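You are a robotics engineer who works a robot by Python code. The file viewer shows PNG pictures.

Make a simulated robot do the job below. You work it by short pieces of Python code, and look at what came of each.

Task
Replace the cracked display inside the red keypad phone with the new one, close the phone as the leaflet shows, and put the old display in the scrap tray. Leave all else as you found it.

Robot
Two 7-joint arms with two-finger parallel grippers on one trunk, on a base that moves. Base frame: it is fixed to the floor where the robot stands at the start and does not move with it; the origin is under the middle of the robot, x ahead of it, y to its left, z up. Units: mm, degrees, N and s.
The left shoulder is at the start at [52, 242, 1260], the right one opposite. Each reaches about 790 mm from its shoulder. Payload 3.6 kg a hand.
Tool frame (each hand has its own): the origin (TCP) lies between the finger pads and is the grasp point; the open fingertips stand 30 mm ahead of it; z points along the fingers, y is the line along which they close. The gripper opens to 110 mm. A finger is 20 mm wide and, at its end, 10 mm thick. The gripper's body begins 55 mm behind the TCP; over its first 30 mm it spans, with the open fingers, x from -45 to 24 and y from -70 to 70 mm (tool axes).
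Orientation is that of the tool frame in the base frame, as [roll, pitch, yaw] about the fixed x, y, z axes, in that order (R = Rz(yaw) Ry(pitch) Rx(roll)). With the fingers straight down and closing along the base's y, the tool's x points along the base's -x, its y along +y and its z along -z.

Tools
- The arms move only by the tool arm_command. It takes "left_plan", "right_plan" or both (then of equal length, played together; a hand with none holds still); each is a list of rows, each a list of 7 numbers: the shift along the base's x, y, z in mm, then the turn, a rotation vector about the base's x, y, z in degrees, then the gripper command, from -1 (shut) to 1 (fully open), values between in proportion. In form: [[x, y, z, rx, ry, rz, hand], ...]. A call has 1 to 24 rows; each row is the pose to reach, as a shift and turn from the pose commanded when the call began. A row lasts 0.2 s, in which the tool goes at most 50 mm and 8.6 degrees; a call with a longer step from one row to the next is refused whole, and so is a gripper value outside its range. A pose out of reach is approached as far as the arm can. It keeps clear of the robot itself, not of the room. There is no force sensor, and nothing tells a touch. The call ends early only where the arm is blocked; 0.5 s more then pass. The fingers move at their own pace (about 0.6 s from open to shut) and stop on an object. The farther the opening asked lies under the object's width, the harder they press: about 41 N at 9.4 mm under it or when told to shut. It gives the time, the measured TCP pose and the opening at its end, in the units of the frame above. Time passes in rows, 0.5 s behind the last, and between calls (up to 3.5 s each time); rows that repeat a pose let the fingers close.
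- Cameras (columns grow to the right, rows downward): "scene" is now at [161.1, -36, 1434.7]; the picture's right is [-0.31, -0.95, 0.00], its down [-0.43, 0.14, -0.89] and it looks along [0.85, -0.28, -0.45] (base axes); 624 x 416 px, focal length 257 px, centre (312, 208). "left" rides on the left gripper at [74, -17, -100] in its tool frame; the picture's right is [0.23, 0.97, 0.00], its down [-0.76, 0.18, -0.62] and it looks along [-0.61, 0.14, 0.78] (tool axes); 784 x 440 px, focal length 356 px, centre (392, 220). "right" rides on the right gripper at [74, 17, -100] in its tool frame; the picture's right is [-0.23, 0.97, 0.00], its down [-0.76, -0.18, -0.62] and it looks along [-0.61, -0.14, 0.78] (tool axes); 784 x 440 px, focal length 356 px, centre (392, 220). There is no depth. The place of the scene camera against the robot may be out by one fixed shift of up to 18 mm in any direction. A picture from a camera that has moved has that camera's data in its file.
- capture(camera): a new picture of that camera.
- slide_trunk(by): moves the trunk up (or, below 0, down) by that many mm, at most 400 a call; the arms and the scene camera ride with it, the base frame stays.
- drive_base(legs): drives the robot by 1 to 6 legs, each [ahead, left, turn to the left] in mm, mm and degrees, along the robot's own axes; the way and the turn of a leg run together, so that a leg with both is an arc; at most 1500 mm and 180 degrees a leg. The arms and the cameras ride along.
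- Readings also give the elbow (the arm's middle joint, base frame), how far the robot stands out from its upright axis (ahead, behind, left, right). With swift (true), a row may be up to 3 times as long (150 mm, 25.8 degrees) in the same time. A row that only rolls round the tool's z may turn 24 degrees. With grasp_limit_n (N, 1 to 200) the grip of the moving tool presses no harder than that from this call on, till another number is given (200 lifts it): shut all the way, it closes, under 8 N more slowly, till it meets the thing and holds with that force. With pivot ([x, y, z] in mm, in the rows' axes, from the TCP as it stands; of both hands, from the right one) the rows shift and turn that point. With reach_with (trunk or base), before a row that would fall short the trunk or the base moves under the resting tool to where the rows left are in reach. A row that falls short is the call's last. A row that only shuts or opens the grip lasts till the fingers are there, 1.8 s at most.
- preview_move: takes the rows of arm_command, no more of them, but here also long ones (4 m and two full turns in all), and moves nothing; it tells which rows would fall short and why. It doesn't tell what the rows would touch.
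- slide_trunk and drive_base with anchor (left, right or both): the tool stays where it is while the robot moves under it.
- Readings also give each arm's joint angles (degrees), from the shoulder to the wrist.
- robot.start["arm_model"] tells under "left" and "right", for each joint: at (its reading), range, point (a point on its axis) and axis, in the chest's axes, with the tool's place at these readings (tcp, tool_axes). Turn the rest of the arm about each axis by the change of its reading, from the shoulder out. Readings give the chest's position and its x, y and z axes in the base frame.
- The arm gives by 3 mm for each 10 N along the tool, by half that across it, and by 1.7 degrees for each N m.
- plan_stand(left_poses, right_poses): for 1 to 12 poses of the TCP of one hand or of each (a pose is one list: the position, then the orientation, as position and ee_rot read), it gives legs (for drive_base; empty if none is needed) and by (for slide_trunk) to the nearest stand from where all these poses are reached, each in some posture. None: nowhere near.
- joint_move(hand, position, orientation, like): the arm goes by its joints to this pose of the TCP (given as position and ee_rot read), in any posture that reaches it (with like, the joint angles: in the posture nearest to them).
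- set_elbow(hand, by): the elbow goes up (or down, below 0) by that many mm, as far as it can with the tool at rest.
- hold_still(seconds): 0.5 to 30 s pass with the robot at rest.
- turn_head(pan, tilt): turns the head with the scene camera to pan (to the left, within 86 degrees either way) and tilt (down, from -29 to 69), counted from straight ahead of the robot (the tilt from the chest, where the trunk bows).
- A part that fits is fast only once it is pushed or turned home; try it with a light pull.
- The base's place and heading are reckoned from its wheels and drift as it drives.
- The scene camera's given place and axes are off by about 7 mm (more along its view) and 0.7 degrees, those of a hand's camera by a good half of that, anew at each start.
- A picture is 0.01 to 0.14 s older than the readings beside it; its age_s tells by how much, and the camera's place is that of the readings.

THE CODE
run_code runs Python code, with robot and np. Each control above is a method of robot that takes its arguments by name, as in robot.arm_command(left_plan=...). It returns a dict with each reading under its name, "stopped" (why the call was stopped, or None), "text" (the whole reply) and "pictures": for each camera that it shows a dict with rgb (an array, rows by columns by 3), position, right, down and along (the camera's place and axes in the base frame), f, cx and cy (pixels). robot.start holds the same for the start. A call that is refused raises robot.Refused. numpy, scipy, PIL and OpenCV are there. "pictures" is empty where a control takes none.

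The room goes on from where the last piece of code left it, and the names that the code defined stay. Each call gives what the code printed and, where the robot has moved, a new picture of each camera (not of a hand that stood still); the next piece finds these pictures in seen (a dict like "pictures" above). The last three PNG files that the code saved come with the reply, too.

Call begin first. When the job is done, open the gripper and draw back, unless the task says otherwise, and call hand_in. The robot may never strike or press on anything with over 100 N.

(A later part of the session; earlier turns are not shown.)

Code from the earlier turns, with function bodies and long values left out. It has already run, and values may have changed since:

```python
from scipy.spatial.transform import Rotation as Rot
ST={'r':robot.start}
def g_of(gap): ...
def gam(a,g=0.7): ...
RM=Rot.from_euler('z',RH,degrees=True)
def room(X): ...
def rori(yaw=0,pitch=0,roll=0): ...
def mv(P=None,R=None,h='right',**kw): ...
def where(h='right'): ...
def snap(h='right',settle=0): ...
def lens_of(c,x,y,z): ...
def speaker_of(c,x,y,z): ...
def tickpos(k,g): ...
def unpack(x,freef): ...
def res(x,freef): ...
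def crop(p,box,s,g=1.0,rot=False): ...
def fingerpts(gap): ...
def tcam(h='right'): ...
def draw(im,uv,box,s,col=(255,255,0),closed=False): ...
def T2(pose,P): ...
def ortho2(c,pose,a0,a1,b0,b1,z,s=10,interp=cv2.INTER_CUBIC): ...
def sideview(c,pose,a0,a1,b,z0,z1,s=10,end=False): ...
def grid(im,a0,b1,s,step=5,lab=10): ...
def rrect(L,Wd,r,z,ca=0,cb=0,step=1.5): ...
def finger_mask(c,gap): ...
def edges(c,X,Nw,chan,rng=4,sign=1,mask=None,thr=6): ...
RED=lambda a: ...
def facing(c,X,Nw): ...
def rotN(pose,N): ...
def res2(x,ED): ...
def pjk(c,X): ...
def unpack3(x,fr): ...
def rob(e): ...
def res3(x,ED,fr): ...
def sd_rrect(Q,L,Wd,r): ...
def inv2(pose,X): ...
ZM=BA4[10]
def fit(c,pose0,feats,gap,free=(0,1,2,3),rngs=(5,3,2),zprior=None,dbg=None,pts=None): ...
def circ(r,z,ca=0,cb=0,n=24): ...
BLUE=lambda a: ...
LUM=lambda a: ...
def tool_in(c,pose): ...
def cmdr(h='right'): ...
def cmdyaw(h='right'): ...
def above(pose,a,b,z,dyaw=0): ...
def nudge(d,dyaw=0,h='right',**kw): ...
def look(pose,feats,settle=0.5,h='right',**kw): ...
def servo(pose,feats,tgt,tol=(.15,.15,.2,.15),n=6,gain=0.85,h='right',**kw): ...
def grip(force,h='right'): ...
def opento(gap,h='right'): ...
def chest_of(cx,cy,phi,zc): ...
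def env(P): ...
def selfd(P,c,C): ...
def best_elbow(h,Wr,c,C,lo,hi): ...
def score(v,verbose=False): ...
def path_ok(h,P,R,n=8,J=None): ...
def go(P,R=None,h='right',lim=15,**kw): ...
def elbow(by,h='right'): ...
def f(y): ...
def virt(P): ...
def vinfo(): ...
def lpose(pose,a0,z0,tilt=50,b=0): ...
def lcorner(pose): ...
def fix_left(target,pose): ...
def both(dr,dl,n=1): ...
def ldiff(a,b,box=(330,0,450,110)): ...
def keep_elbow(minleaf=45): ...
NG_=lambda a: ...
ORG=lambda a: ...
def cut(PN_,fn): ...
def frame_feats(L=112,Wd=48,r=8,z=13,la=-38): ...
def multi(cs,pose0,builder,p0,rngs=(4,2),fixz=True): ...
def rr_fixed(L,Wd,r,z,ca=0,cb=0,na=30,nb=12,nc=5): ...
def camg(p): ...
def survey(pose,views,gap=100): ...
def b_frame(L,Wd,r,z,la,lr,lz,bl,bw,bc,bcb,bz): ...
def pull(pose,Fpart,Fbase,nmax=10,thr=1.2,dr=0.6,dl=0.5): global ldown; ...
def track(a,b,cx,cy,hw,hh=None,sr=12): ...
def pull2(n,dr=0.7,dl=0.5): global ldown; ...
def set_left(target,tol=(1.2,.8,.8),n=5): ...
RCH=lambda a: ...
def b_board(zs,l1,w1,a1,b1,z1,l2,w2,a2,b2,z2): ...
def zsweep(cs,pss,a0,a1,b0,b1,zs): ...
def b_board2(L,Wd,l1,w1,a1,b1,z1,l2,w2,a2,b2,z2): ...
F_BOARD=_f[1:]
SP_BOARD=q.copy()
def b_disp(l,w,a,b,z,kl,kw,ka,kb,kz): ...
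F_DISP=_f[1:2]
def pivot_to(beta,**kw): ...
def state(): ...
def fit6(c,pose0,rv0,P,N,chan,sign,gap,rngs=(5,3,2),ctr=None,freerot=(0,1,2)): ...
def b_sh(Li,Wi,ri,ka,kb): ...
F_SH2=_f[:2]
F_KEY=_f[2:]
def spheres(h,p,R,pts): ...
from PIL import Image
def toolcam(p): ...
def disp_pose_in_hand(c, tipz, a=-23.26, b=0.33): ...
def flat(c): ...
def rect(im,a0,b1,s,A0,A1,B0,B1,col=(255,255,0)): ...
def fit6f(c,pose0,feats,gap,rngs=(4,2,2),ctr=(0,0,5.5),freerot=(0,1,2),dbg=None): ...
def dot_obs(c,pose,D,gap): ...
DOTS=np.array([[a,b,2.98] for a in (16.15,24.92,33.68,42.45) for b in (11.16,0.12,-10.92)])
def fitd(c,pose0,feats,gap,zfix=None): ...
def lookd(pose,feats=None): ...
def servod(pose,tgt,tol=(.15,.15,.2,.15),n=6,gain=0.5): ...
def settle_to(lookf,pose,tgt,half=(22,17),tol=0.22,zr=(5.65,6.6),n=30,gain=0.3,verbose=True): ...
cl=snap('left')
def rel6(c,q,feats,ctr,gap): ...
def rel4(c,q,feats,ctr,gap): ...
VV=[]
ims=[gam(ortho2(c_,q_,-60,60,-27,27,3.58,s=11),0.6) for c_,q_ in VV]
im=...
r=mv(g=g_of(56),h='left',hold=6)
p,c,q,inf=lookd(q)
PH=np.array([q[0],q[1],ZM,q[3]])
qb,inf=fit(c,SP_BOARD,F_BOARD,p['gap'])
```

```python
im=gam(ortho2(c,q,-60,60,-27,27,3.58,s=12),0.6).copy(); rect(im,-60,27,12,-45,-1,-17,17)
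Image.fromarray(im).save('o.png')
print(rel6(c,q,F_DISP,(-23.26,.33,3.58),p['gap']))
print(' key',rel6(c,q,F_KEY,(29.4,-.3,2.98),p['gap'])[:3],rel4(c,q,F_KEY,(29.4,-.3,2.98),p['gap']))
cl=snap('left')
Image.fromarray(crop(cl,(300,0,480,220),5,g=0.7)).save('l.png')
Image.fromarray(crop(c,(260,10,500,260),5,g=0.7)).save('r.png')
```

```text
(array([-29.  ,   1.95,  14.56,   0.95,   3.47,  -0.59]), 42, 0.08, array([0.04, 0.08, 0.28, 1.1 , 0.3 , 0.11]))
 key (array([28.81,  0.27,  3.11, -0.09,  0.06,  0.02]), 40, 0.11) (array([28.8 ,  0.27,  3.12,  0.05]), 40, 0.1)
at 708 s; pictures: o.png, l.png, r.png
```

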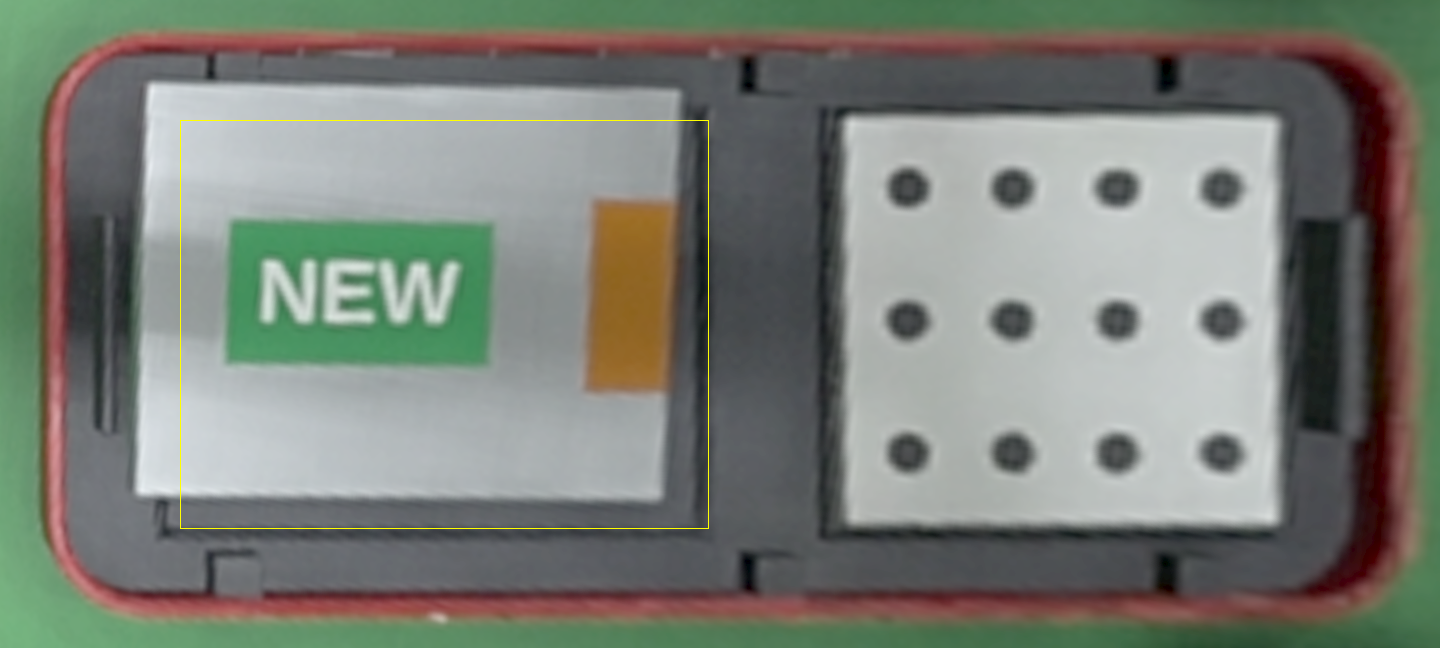

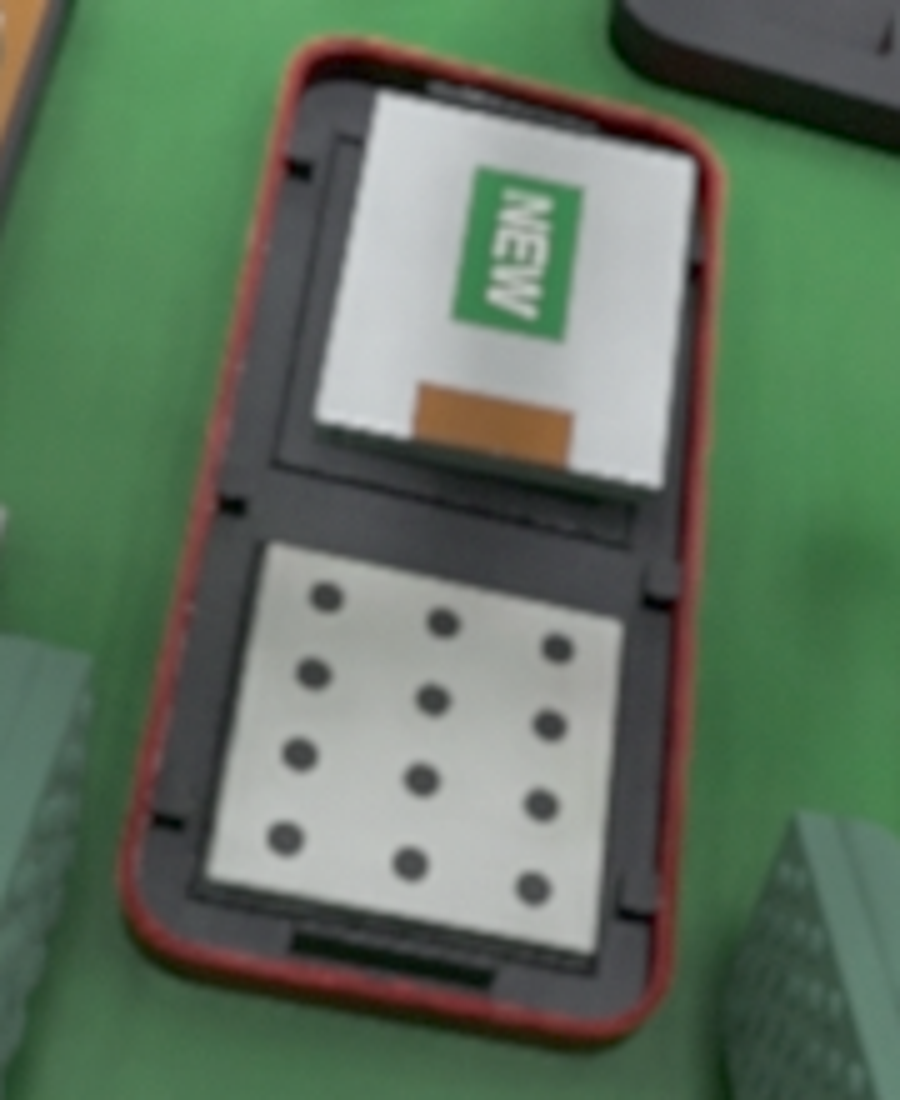

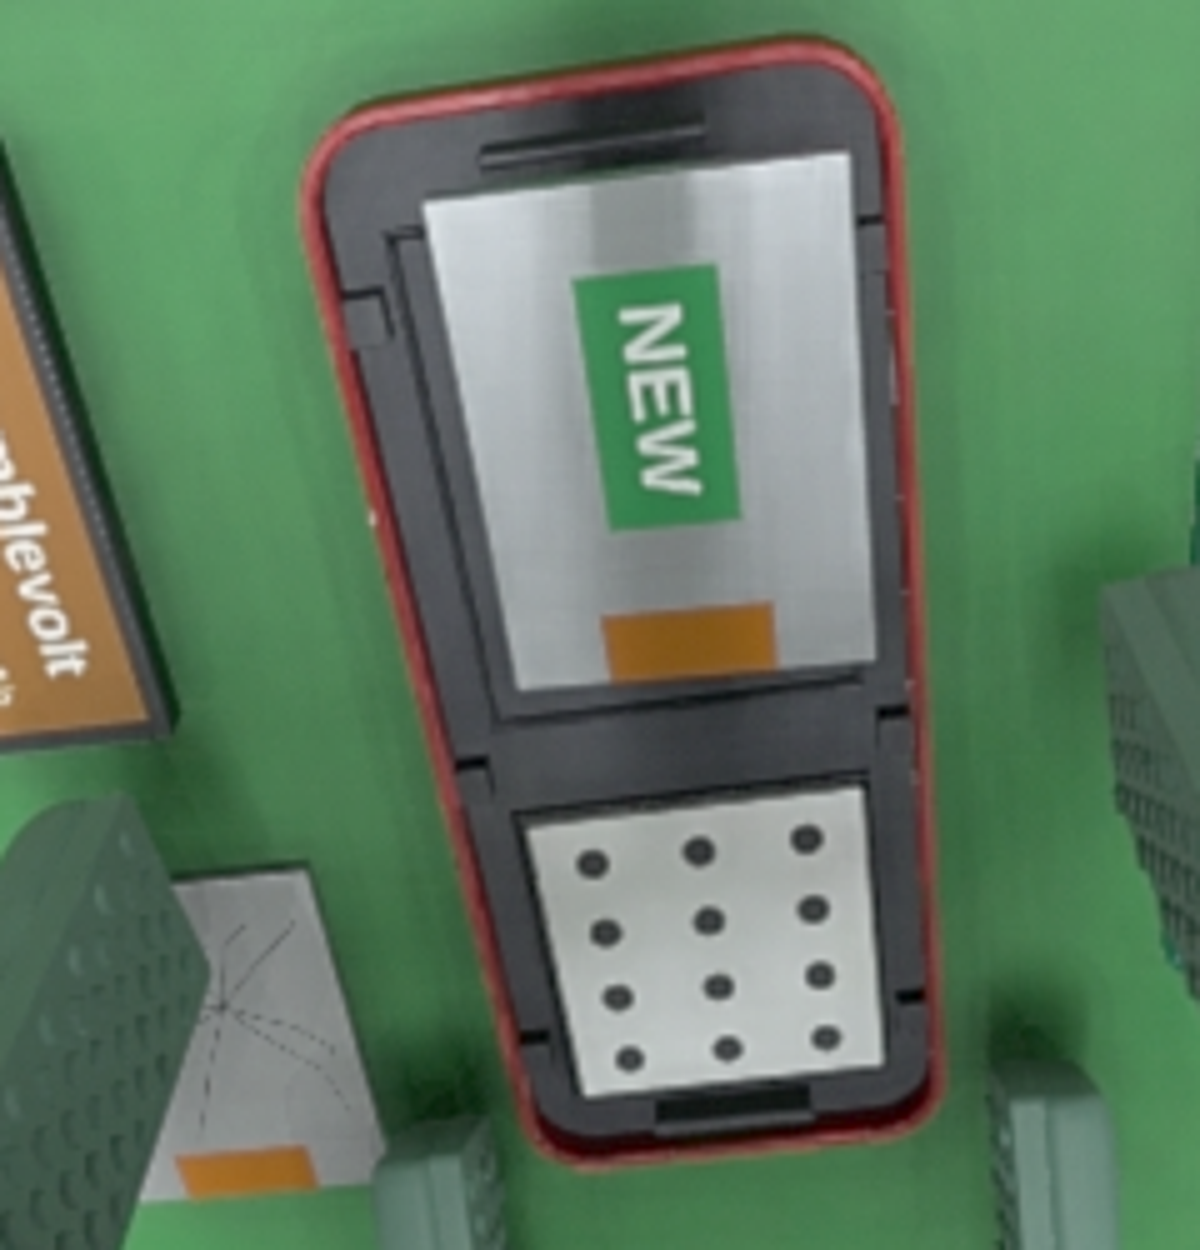

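```python
qs,inf=fit(c,q,F_SH2,p['gap'])
ob=dot_obs(c,qs,DOTS,p['gap']); print(len(ob))
DOTS=np.array([x for i,x in ob]); print(DOTS.mean(0))
PH=np.array([qs[0],qs[1],ZM,qs[3]])
def tilted(pose,a,b,z,pitch=0,roll=0,dyaw=0):
    th=np.radians(pose[3]); ax_b=np.array([-np.sin(th),np.cos(th),0]); ax_a=np.array([np.cos(th),np.sin(th),0])
    Rr=Rot.from_rotvec(ax_b*pitch+ax_a*roll,degrees=True)*RM.inv()*rori(pose[3]+dyaw)
    return T2(pose,[a,b,z])-Rr.apply([0,0,30]),RM*Rr
P_,R_=tilted(PH,-17,-4,25,0); print(P_,above(PH,-17,-4,25)[0],(R_*rori(PH[3]).inv()).magnitude())
mv(g=g_of(3),hold=4,grasp_limit_n=20)
keep_elbow()
go(*tilted(PH,-17,-4,20,6),step=8)
p,c,q,inf=lookd(PH); cur=tool_in(c,q); print(cur,inf)
nudge(rotN(q,np.array([-17,-4,9])-cur[:3]),step=3)
p,c,q,inf=lookd(PH); cur=tool_in(c,q); print(cur,inf)
def showd(c,q,z=3.58):
    im=gam(ortho2(c,q,-60,60,-27,27,z,s=11),0.6).copy(); rect(im,-60,27,11,-45,-1,-17,17); return im
Image.fromarray(showd(c,q)).save('o.png')
cl=snap('left')
Image.fromarray(crop(cl,(300,0,480,220),5,g=0.7)).save('l.png')
```

```text
12
[29.07  0.3   2.98]
[869.16  63.96 858.46] [869.16  63.96 858.46] 0.0
[-13.73  -3.48  21.28   0.12  -0.4    5.79] {'n': 64, 'nd': 0, 'rms': 0.11, 'sd': array([0.04, 0.06, 0.26, 0.08])}
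[-16.    -4.08   8.76   0.11  -0.07   5.94] {'n': 61, 'nd': 0, 'rms': 0.12, 'sd': array([0.04, 0.06, 0.26, 0.08])}
at 715 s; pictures: scene, right, o.png, l.png
```

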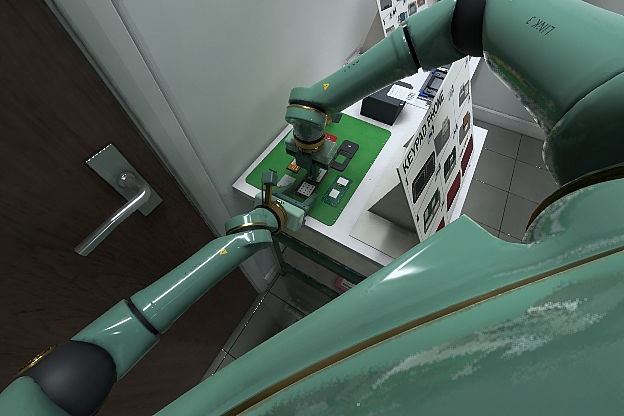

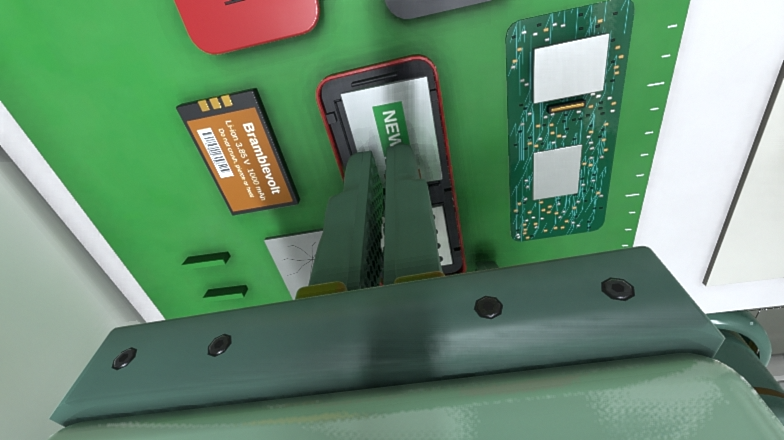

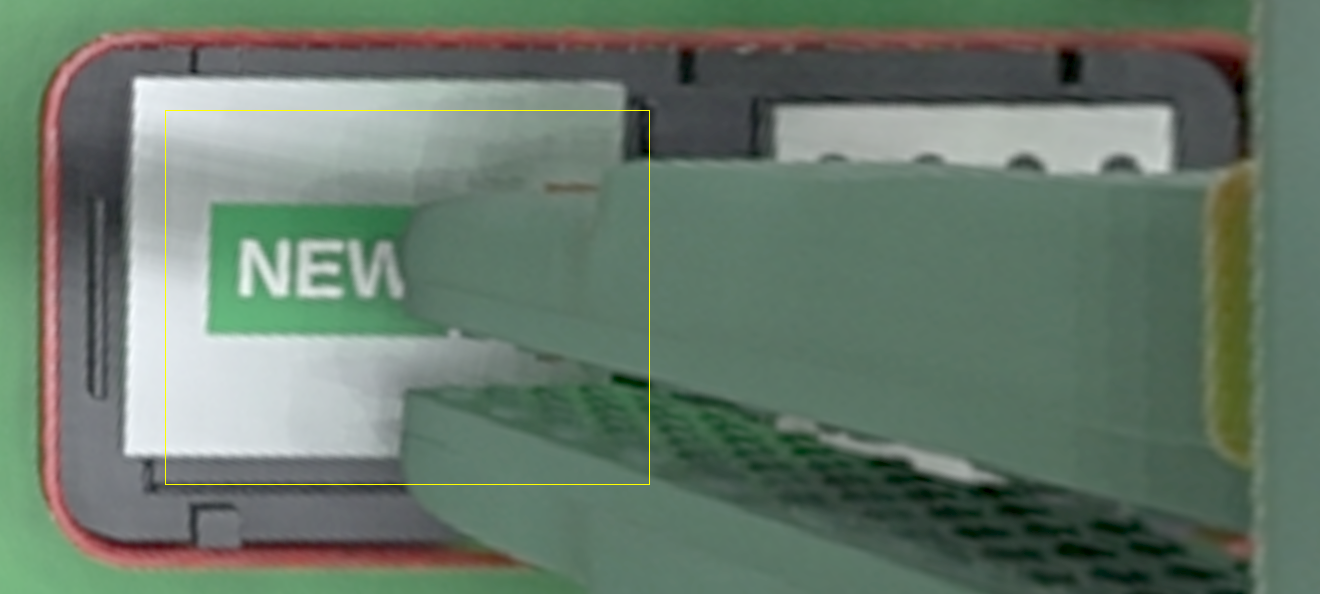

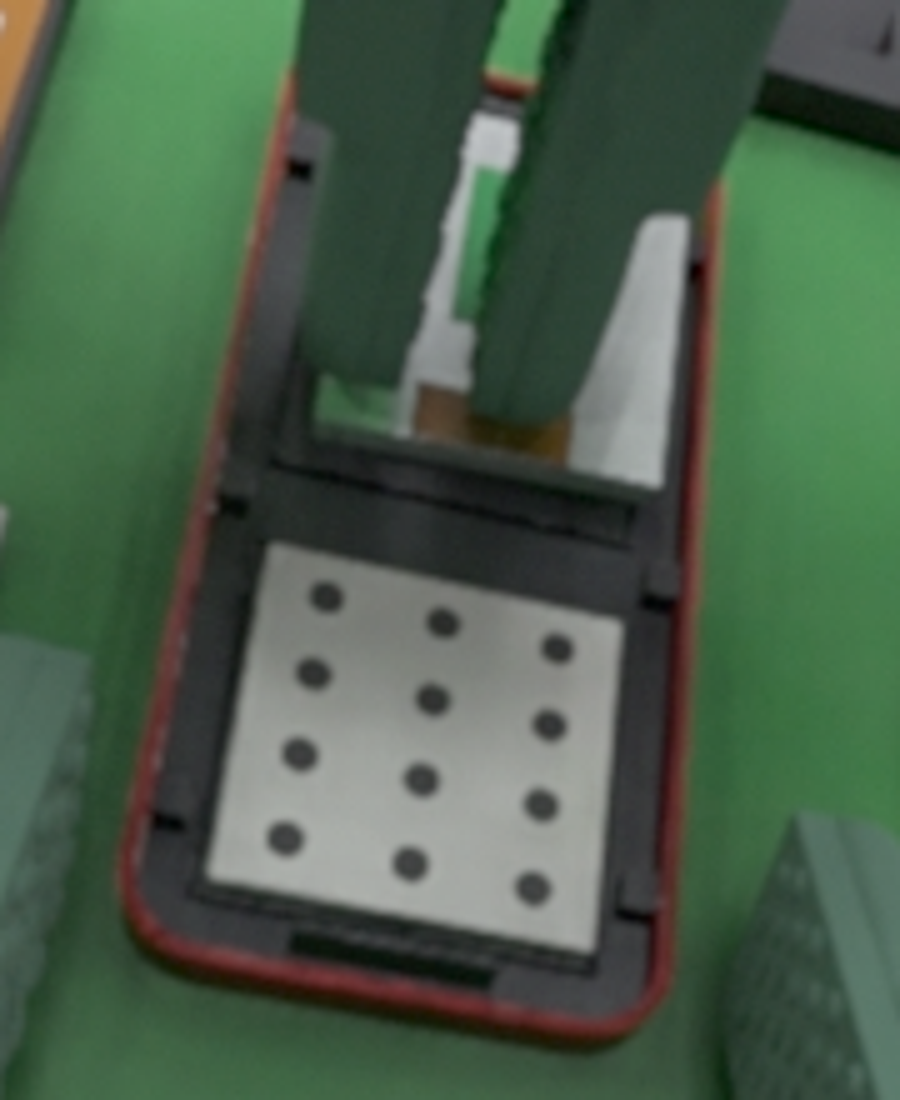

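```python
print(p['gap'])
r=mv(g=g_of(1.5),hold=4); print(r['right_finger_gap'])
nudge(rotN(q,np.array([-1.5,2.0,-1.5])),step=3)
def st():
    p,c,q,inf=lookd(PH); cur=tool_in(c,q); lag=cmdr('right')-room(ST['r']['right_position'])
    return p,c,q,cur,lag
for k in range(8):
    p,c,q,cur,lag=st(); print(cur[:4],lag,q[[0,1,3]],p['gap'])
    if k==0: zc=cur[2]
    if zc<4.3: break
    nudge([0,0,-0.7]); zc-=0.7
Image.fromarray(showd(c,q)).save('o.png')
cl=snap('left')
Image.fromarray(crop(cl,(300,0,480,220),5,g=0.7)).save('l.png')
```

```text
4.9
0.0
[-17.6   -2.9    6.67   0.15] [ 0.21 -3.11  0.01] [864.45  80.42  91.26] 0.0
[-18.36  -2.33   6.21   0.16] [ 0.81 -2.31 -0.19] [864.25  80.16  91.23] 0.0
[-18.58  -2.47   5.99   0.13] [ 0.01 -1.91 -0.69] [864.56  80.03  91.25] 0.0
[-18.58  -2.47   5.87   0.12] [ 0.01 -2.01 -1.29] [864.56  80.08  91.26] 0.0
[-18.56  -2.48   5.88   0.12] [ 0.01 -2.01 -1.99] [864.55  80.05  91.26] 0.0
at 721 s; pictures: scene, right, o.png, l.png
```

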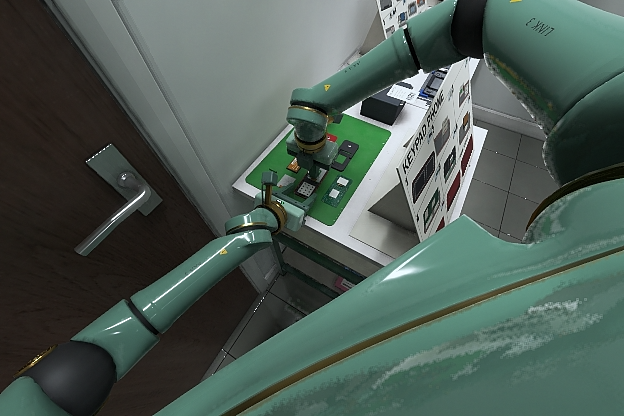

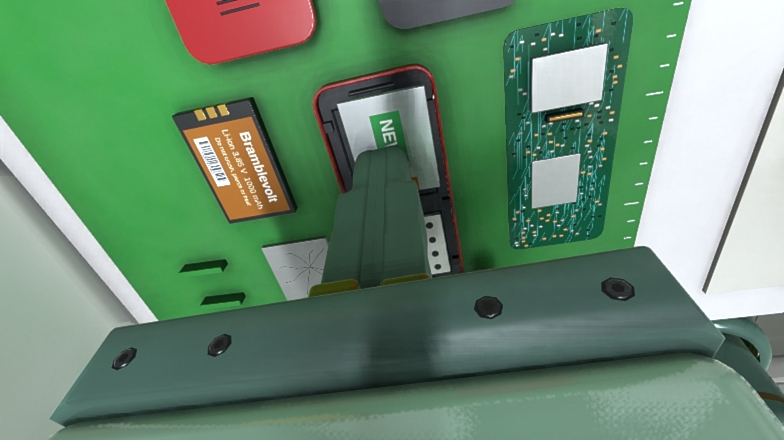

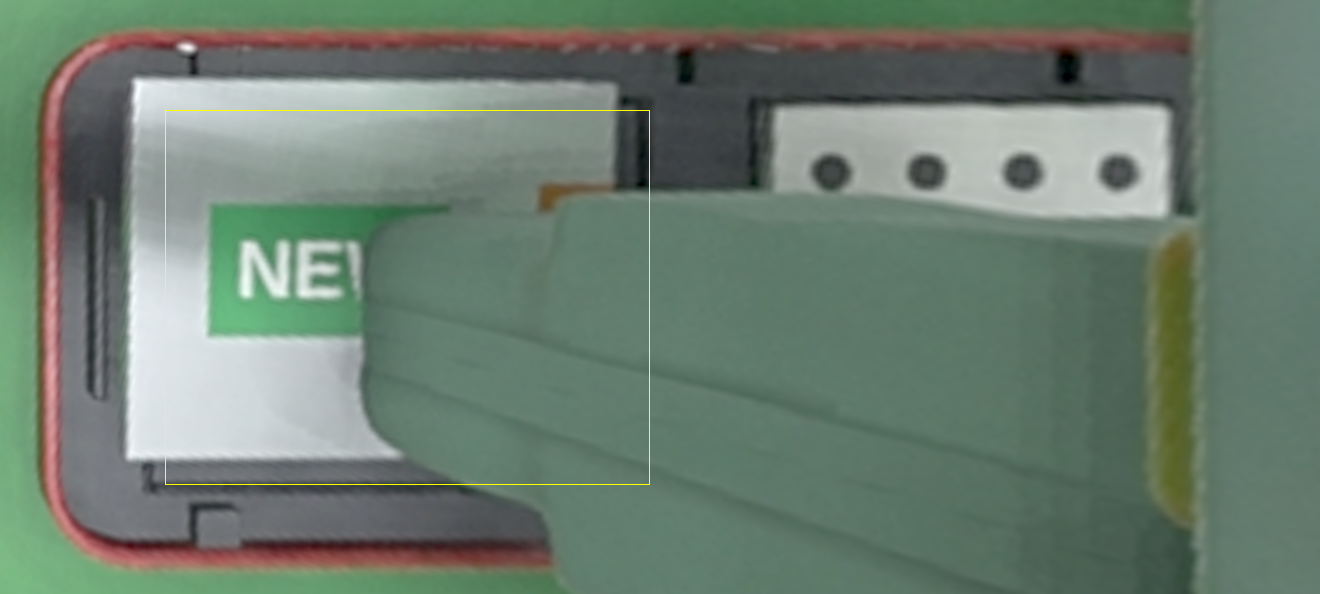

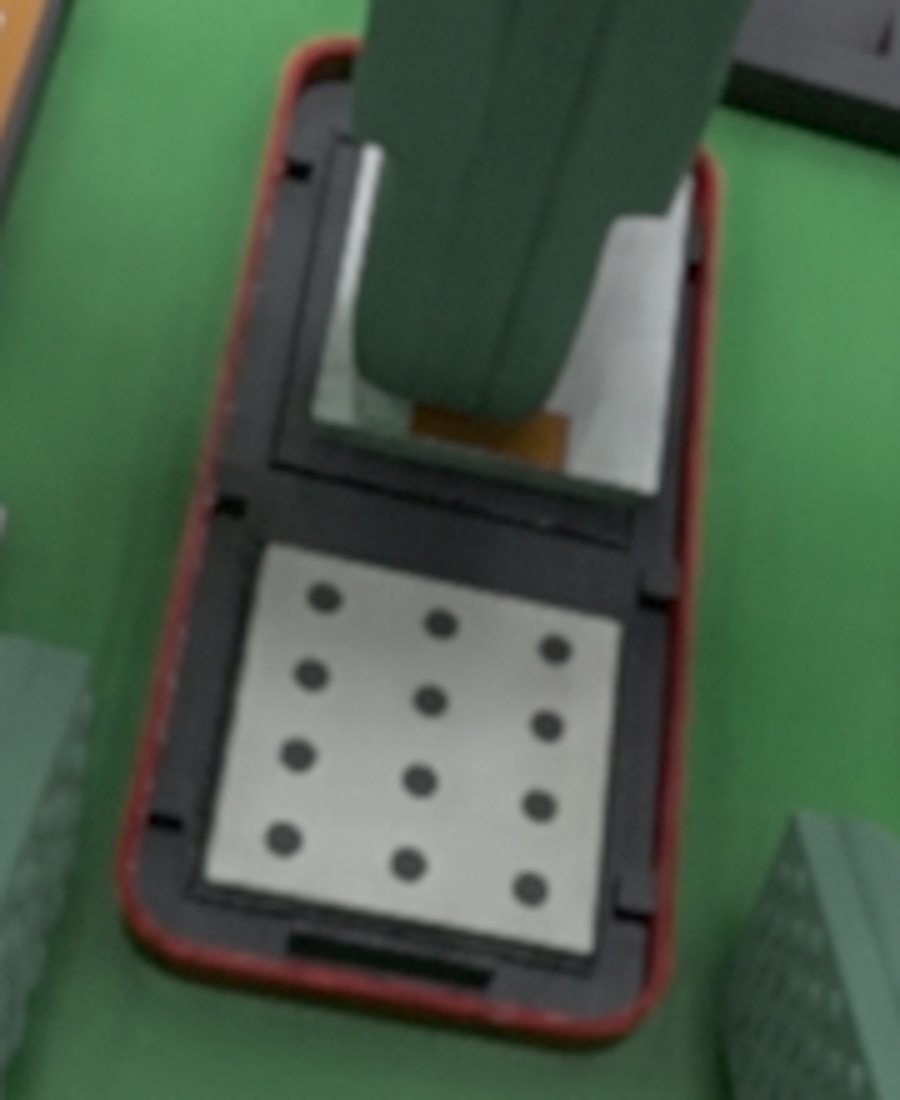

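```python
nudge([0,0,0.5])
ims=[]
for k in range(3):
    nudge(rotN(PH,np.array([1.1,-0.9,0])),step=0.5)
    p,c,q,cur,lag=st(); print(cur[:4],lag,q[[0,1,3]]); ims.append(showd(c,q))
Image.fromarray(np.vstack(ims)).save('o.png')
cl=snap('left')
Image.fromarray(crop(cl,(300,0,480,220),5,g=0.7)).save('l.png')
```

```text
[-17.74  -3.24   5.76   0.15] [-0.11 -1.89  0.01] [864.42  80.39  91.26]
[-16.58  -4.22   5.57   0.15] [ 0.66 -1.57 -0.29] [864.73  79.89  91.28]
[-14.42  -5.3    5.27   0.17] [ 0.54 -3.35 -0.89] [864.18  80.2   91.26]
at 725 s; pictures: scene, right, o.png, l.png
```

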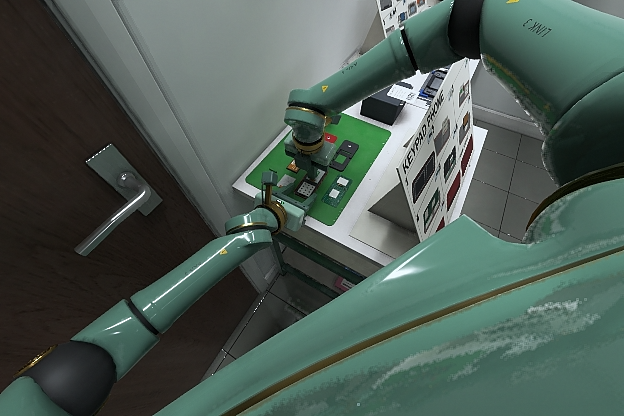

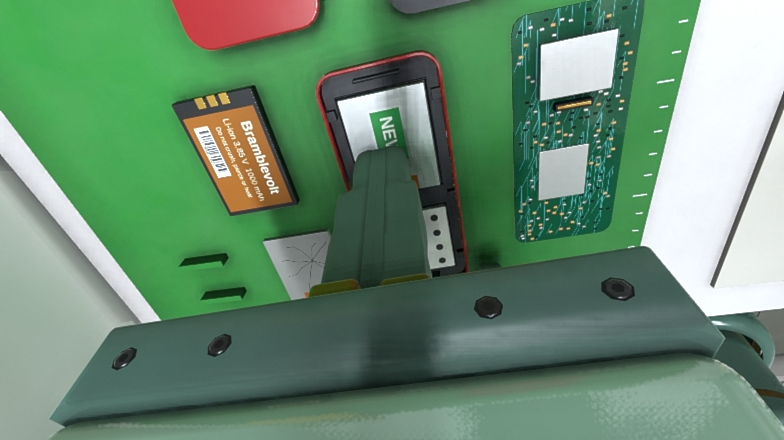

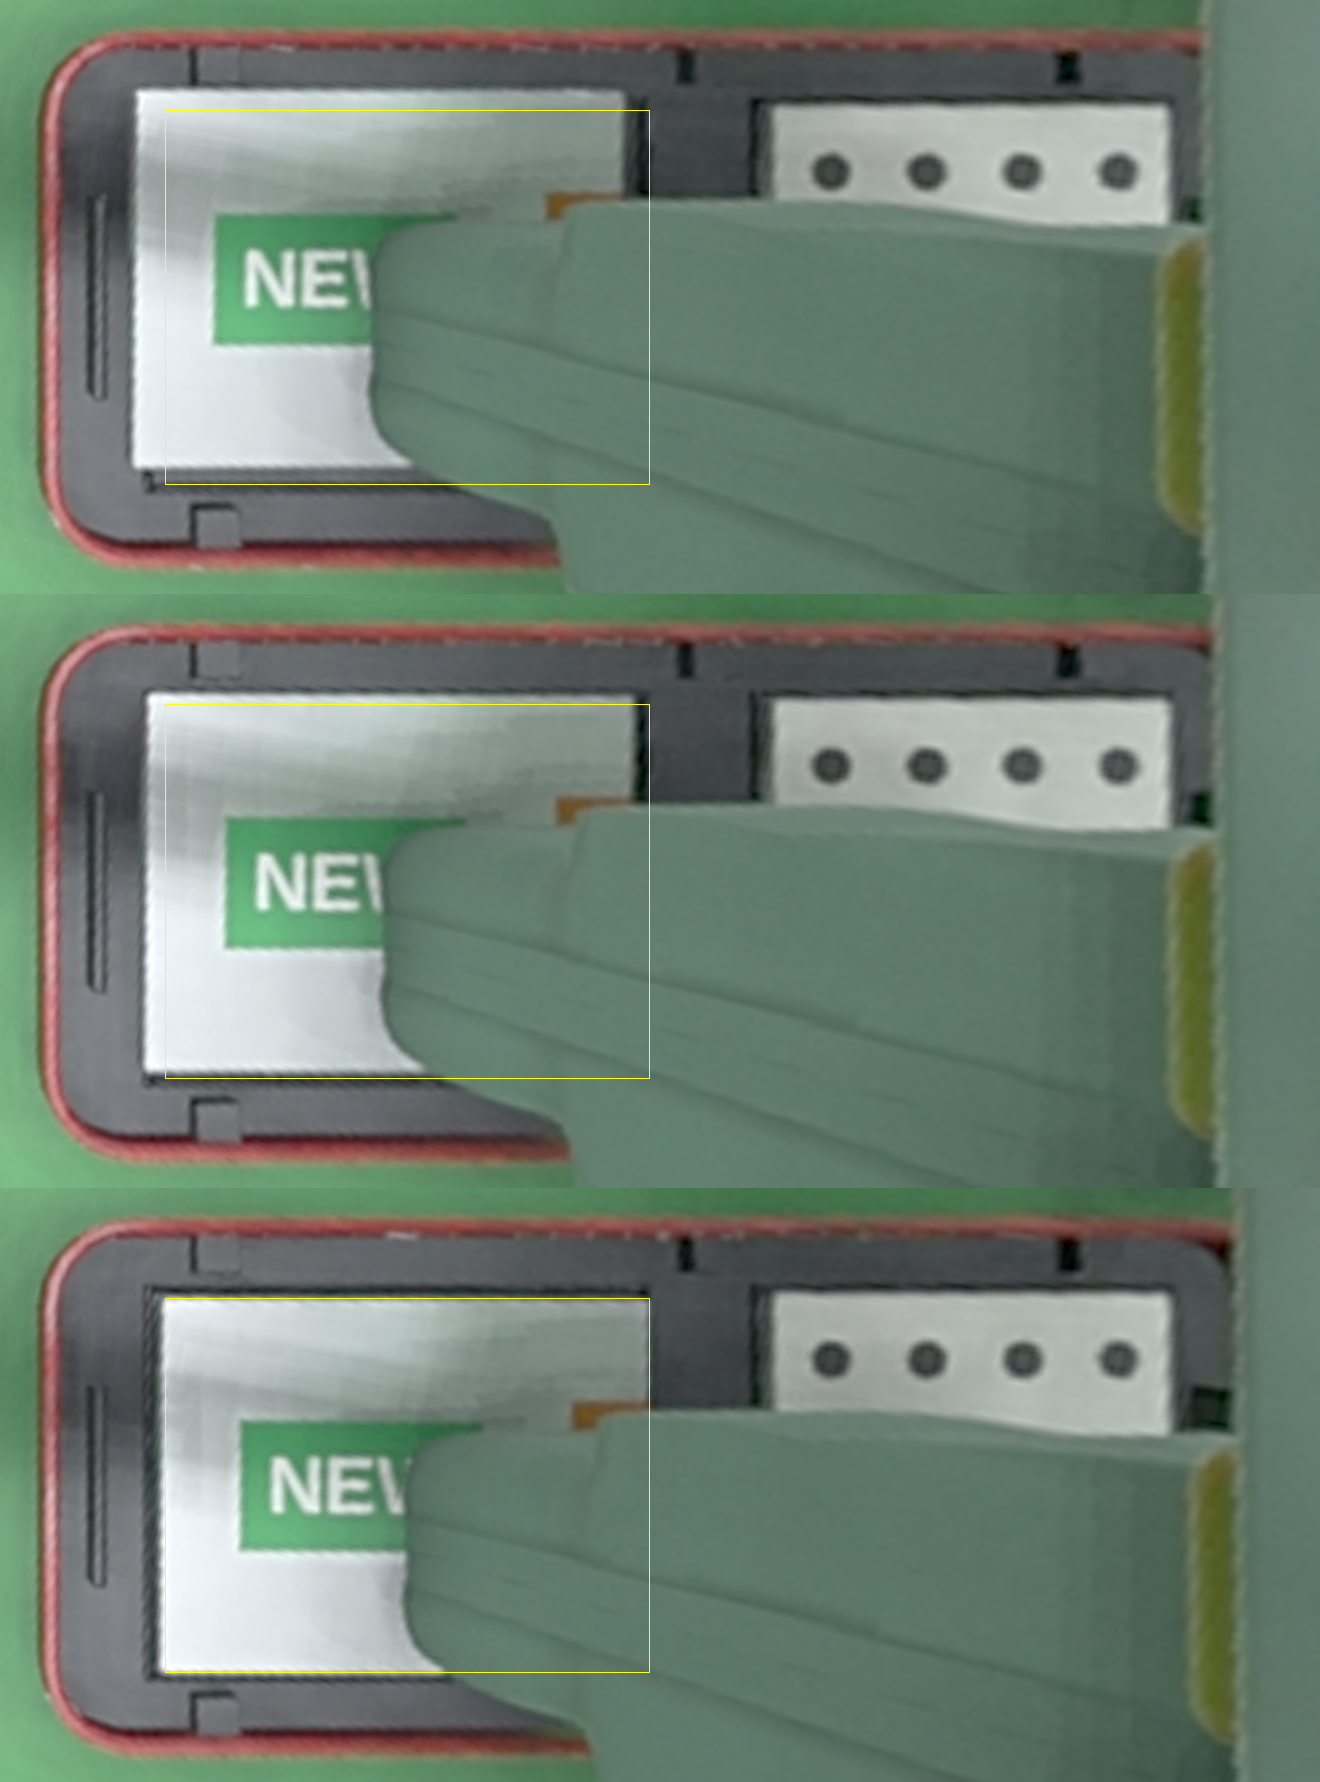

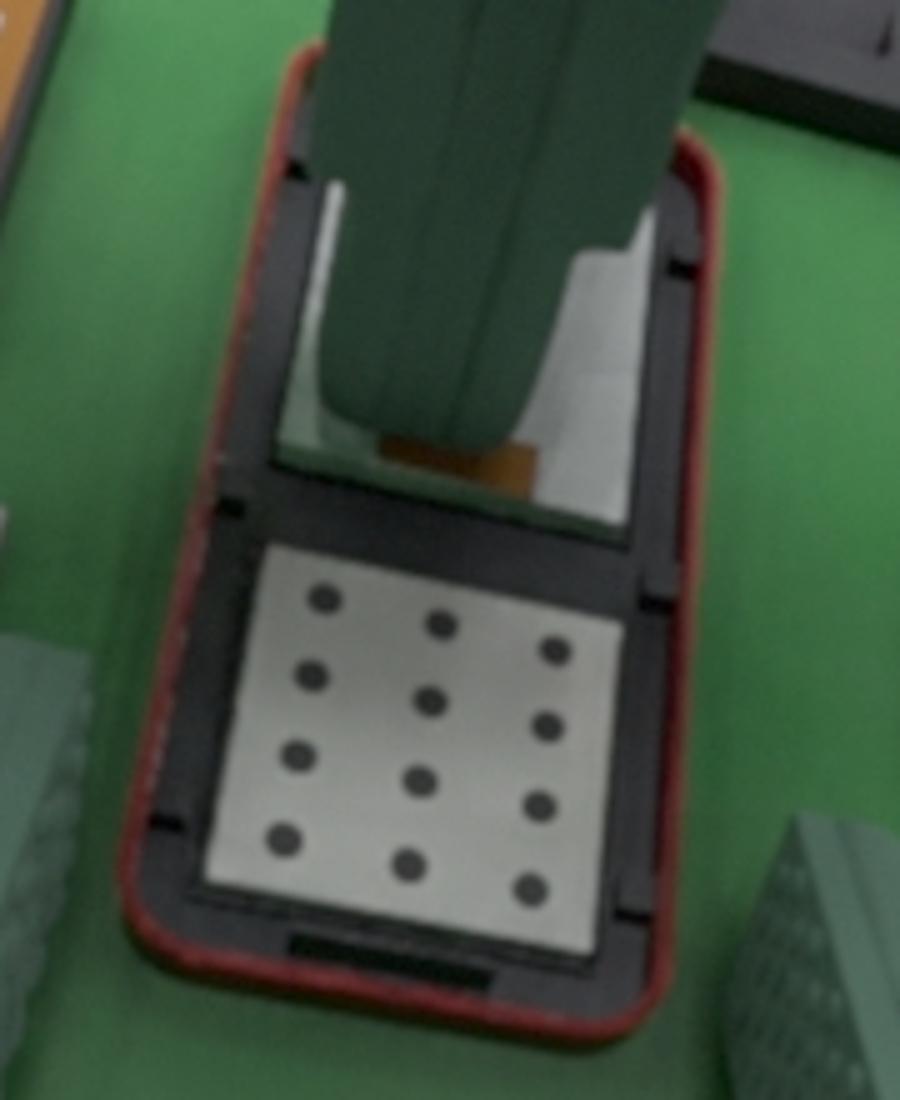

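```python
nudge([0,0,3],step=1.5)
nudge([0,0,16],step=6)
mv(g=g_of(70),hold=3,grasp_limit_n=30)
VV=[]
for (a,b,z,dy) in [(-23,0,22,0),(-12,0,25,40),(-12,0,25,0)]:
    keep_elbow()
    go(*above(PH,a,b,z,dy),step=12)
    p,c,q,inf=lookd(PH); VV.append((c,q)); print(q,inf)
    print(' disp',rel6(c,q,F_DISP,(-23.26,.33,3.58),p['gap'])[:3],rel4(c,q,F_DISP,(-23.26,.33,3.58),p['gap']))
    print(' key',rel6(c,q,F_KEY,(29.4,-.3,2.98),p['gap'])[:3],rel4(c,q,F_KEY,(29.4,-.3,2.98),p['gap']))
Image.fromarray(np.vstack([showd(*v) for v in VV])).save('o.png')
```

```text
[863.98  79.45 803.4   91.18] {'n': 104, 'nd': 12, 'rms': 0.09, 'sd': array([0.03, 0.07, 0.11, 0.05])}
 disp (array([-23.32,  -0.09,   3.89,  -0.14,   0.14,  -0.36]), 48, 0.05) (array([-23.3 ,  -0.1 ,   3.83,  -0.36]), 48, 0.02)
 key (array([28.68,  0.35,  3.13,  0.17,  0.24,  0.06]), 40, 0.01) (array([28.88,  0.31,  2.88,  0.04]), 40, 0.02)
right [863.8  59.5 855.2] rpy [-0.  -0.2 91.3] gap 70.4 J [105.3, 32.4, -143.4, 89.8, -90.8, 49.0, 95.8] {'leaf': 78, 'wall': 126, 'handle': 260, 'table': 104, 'box': 168}
elbow [ 668.5   16.9 1257.3]
[864.36  80.15 803.35  91.39] {'n': 91, 'nd': 12, 'rms': 0.1, 'sd': array([0.04, 0.06, 0.11, 0.06])}
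 disp (array([-23.19,  -0.13,   3.32,   0.4 ,  -0.53,  -0.51]), 48, 0.09) (array([-23.29,  -0.19,   3.67,  -0.49]), 48, 0.12)
 key (array([28.9 ,  0.27,  2.82,  0.1 ,  0.03, -0.09]), 36, 0.02) (array([28.95,  0.29,  2.75, -0.09]), 36, 0.02)
[864.21  80.16 803.12  91.27] {'n': 102, 'nd': 12, 'rms': 0.11, 'sd': array([0.03, 0.06, 0.11, 0.05])}
 disp (array([-23.25,  -0.15,   3.66,   0.14,  -0.05,  -0.31]), 48, 0.01) (array([-23.25,  -0.15,   3.65,  -0.33]), 48, 0.01)
 key (array([28.72,  0.36,  3.11, -0.06,  0.17,  0.11]), 40, 0.01) (array([28.86,  0.33,  2.92,  0.16]), 40, 0.01)
at 735 s; pictures: scene, right, o.png
```

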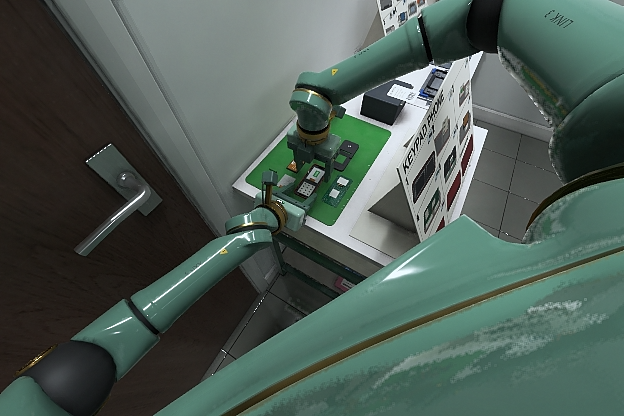

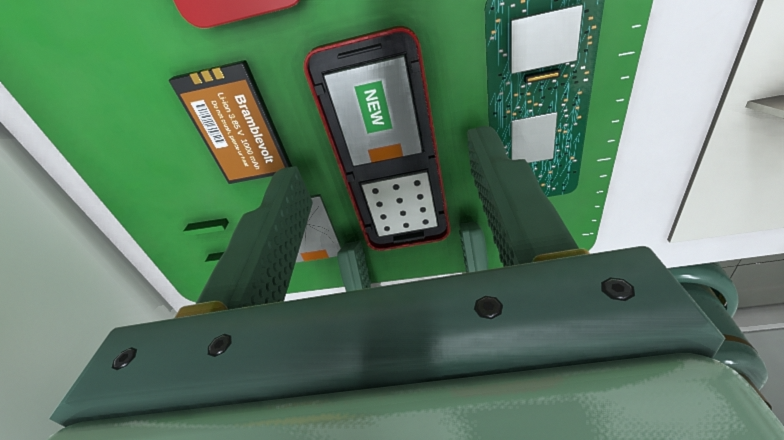

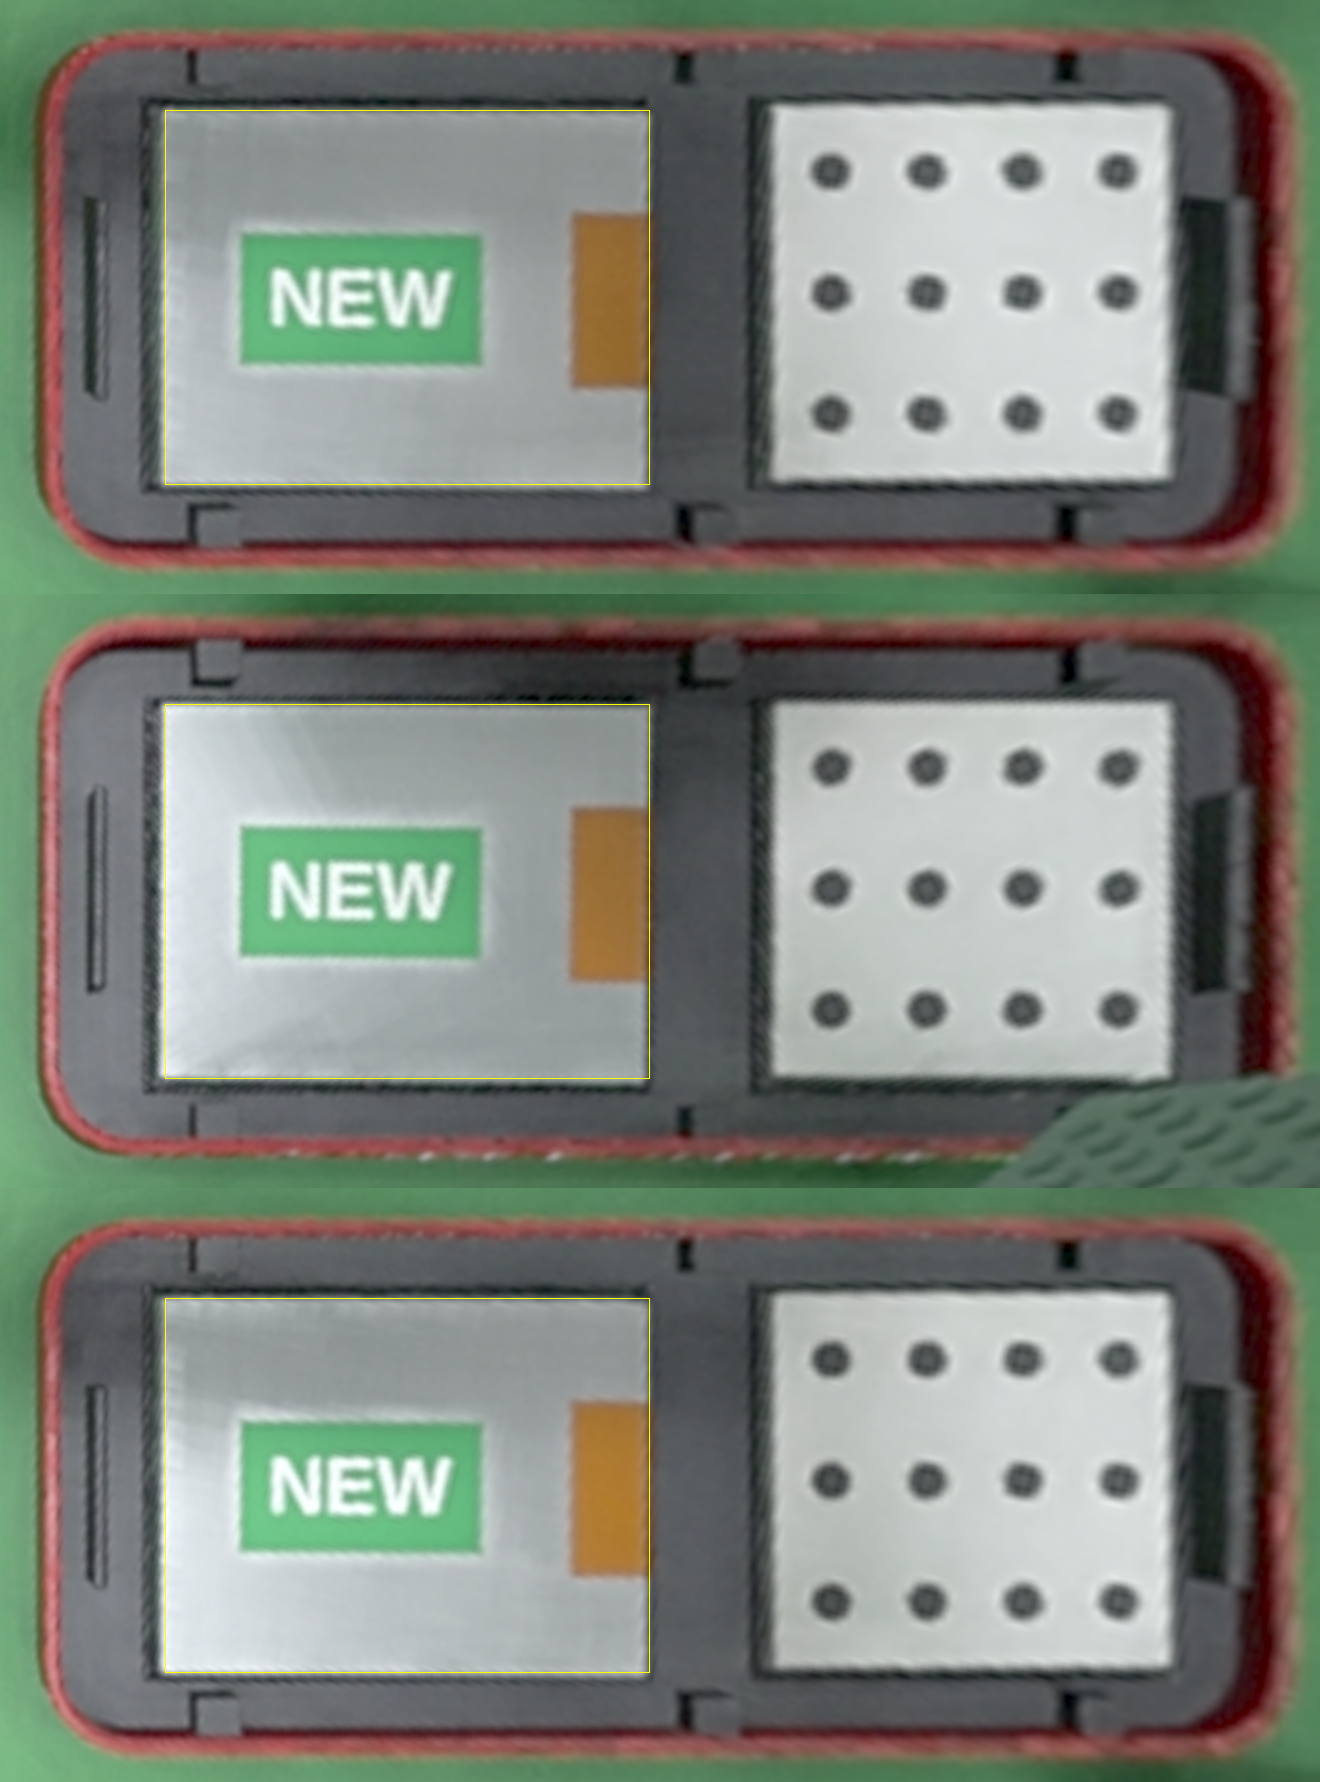

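```python
PH=np.array([864.2,80.0,ZM,91.28])
DISP_SEATED=[v for v in VV]
mv(g=g_of(34),hold=3)
elbow(50)
BD=np.array([793.1,70.4,799.6,90.15])
go(*above(BD,-30.2,0.37,32),step=12,lim=10)
where('right')
elbow(40)
where('right')
p,c,q,inf=look(BD,F_BOARD); print(q,inf,tool_in(c,q))
```

```text
right [863.1  70.8 858.2] rpy [-0.1 -0.1 91.3] gap 33.4 J [106.4, 31.9, -143.1, 92.1, -92.5, 49.6, 98.9] {'leaf': 82, 'wall': 123, 'handle': 249, 'table': 106, 'box': 179}
elbow [ 667.8   17.4 1257.4]
right [793.7  42.8 862.9] rpy [-0.1 -0.1 90.4] gap 33.4 J [104.7, 49.5, -137.8, 102.9, -109.0, 56.6, 98.8] {'leaf': 25, 'wall': 195, 'handle': 303, 'table': 110, 'box': 154}
right [793.7  42.9 863.2] rpy [-0.1 -0.1 90.4] gap 33.4 J [110.0, 45.6, -145.9, 103.4, -103.3, 50.3, 101.0] {'leaf': 35, 'wall': 195, 'handle': 301, 'table': 111, 'box': 156}
elbow [ 602.7  -14.  1263.2]
right [793.7  42.9 863.2] rpy [-0.1 -0.1 90.4] gap 33.4 J [110.0, 45.6, -145.9, 103.4, -103.3, 50.3, 101.0] {'leaf': 35, 'wall': 195, 'handle': 301, 'table': 111, 'box': 156}
[793.69  70.23 799.69  90.08] {'n': 86, 'rms': 0.12, 'sd': array([0.06, 0.16, 0.29, 0.1 ])} [-27.37  -0.3   32.92   0.39  -0.03  -0.08]
at 742 s; pictures: scene, right
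```

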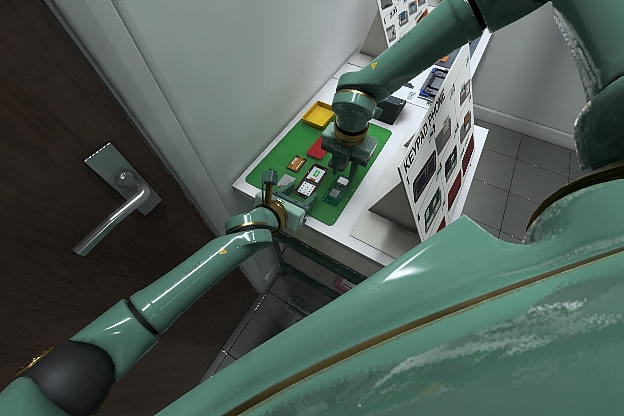

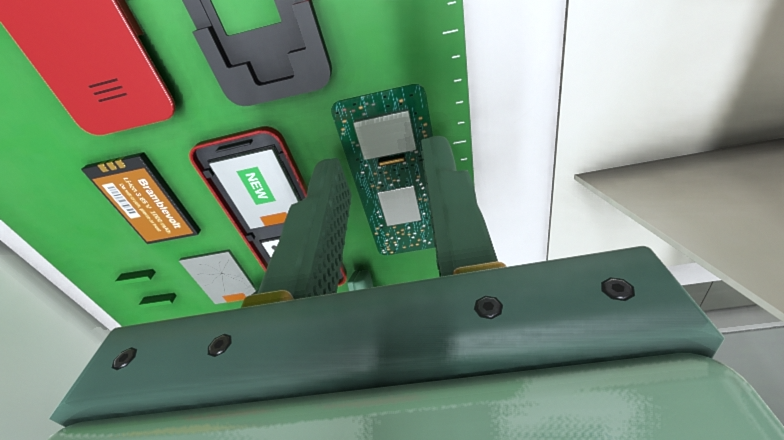

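```python
BD=np.array(q); cur=tool_in(c,q)
nudge(rotN(q,np.array([-30.2,0.37,11])-cur[:3]),-0.3,step=8)
where('right')
p,c,q,cur=servo(BD,F_BOARD,[-30.2,0.37,9.5,0],n=2,gain=0.7,tol=(.4,.4,.6,.3))
p,c,q,cur=servo(BD,F_BOARD,[-30.2,0.37,5.9,0],n=7,gain=0.6,tol=(.5,.35,.3,.3))
where('right')
C_BD_OPEN=c; Q_BD_OPEN=q
Image.fromarray(crop(c,(260,40,500,280),4,g=0.8)).save('r.png')
```

```text
right [792.4  38.8 839.3] rpy [ 0.1  0.  90. ] gap 33.4 J [102.5, 46.7, -140.6, 99.5, -106.8, 51.3, 100.5] {'leaf': 16, 'wall': 196, 'handle': 307, 'table': 87, 'box': 144}
  at [-30.55   1.02  10.37  -0.1    0.07  -0.07] 88 0.12
  at [-30.08   1.09  10.01  -0.09   0.07  -0.07] 88 0.13
  at [-30.07   1.05   9.99  -0.07   0.07  -0.07] 88 0.12
  at [-30.37   0.83   7.4   -0.09  -0.    -0.11] 88 0.12
  at [-30.18   1.12   6.99  -0.07   0.11  -0.05] 88 0.13
  at [-29.68   0.43   5.74  -0.09   0.12  -0.08] 88 0.12
  at [-30.65   0.34   6.22  -0.09   0.14  -0.06] 88 0.12
  at [-30.67   0.39   6.19  -0.09   0.14  -0.06] 88 0.12
right [792.6  40.  835. ] rpy [ 0.2 -0.  89.8] gap 33.4 J [96.2, 50.8, -130.5, 99.4, -113.5, 58.6, 97.6] {'leaf': 4, 'wall': 196, 'handle': 308, 'table': 83, 'box': 143}
at 750 s; pictures: scene, right, r.png
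```

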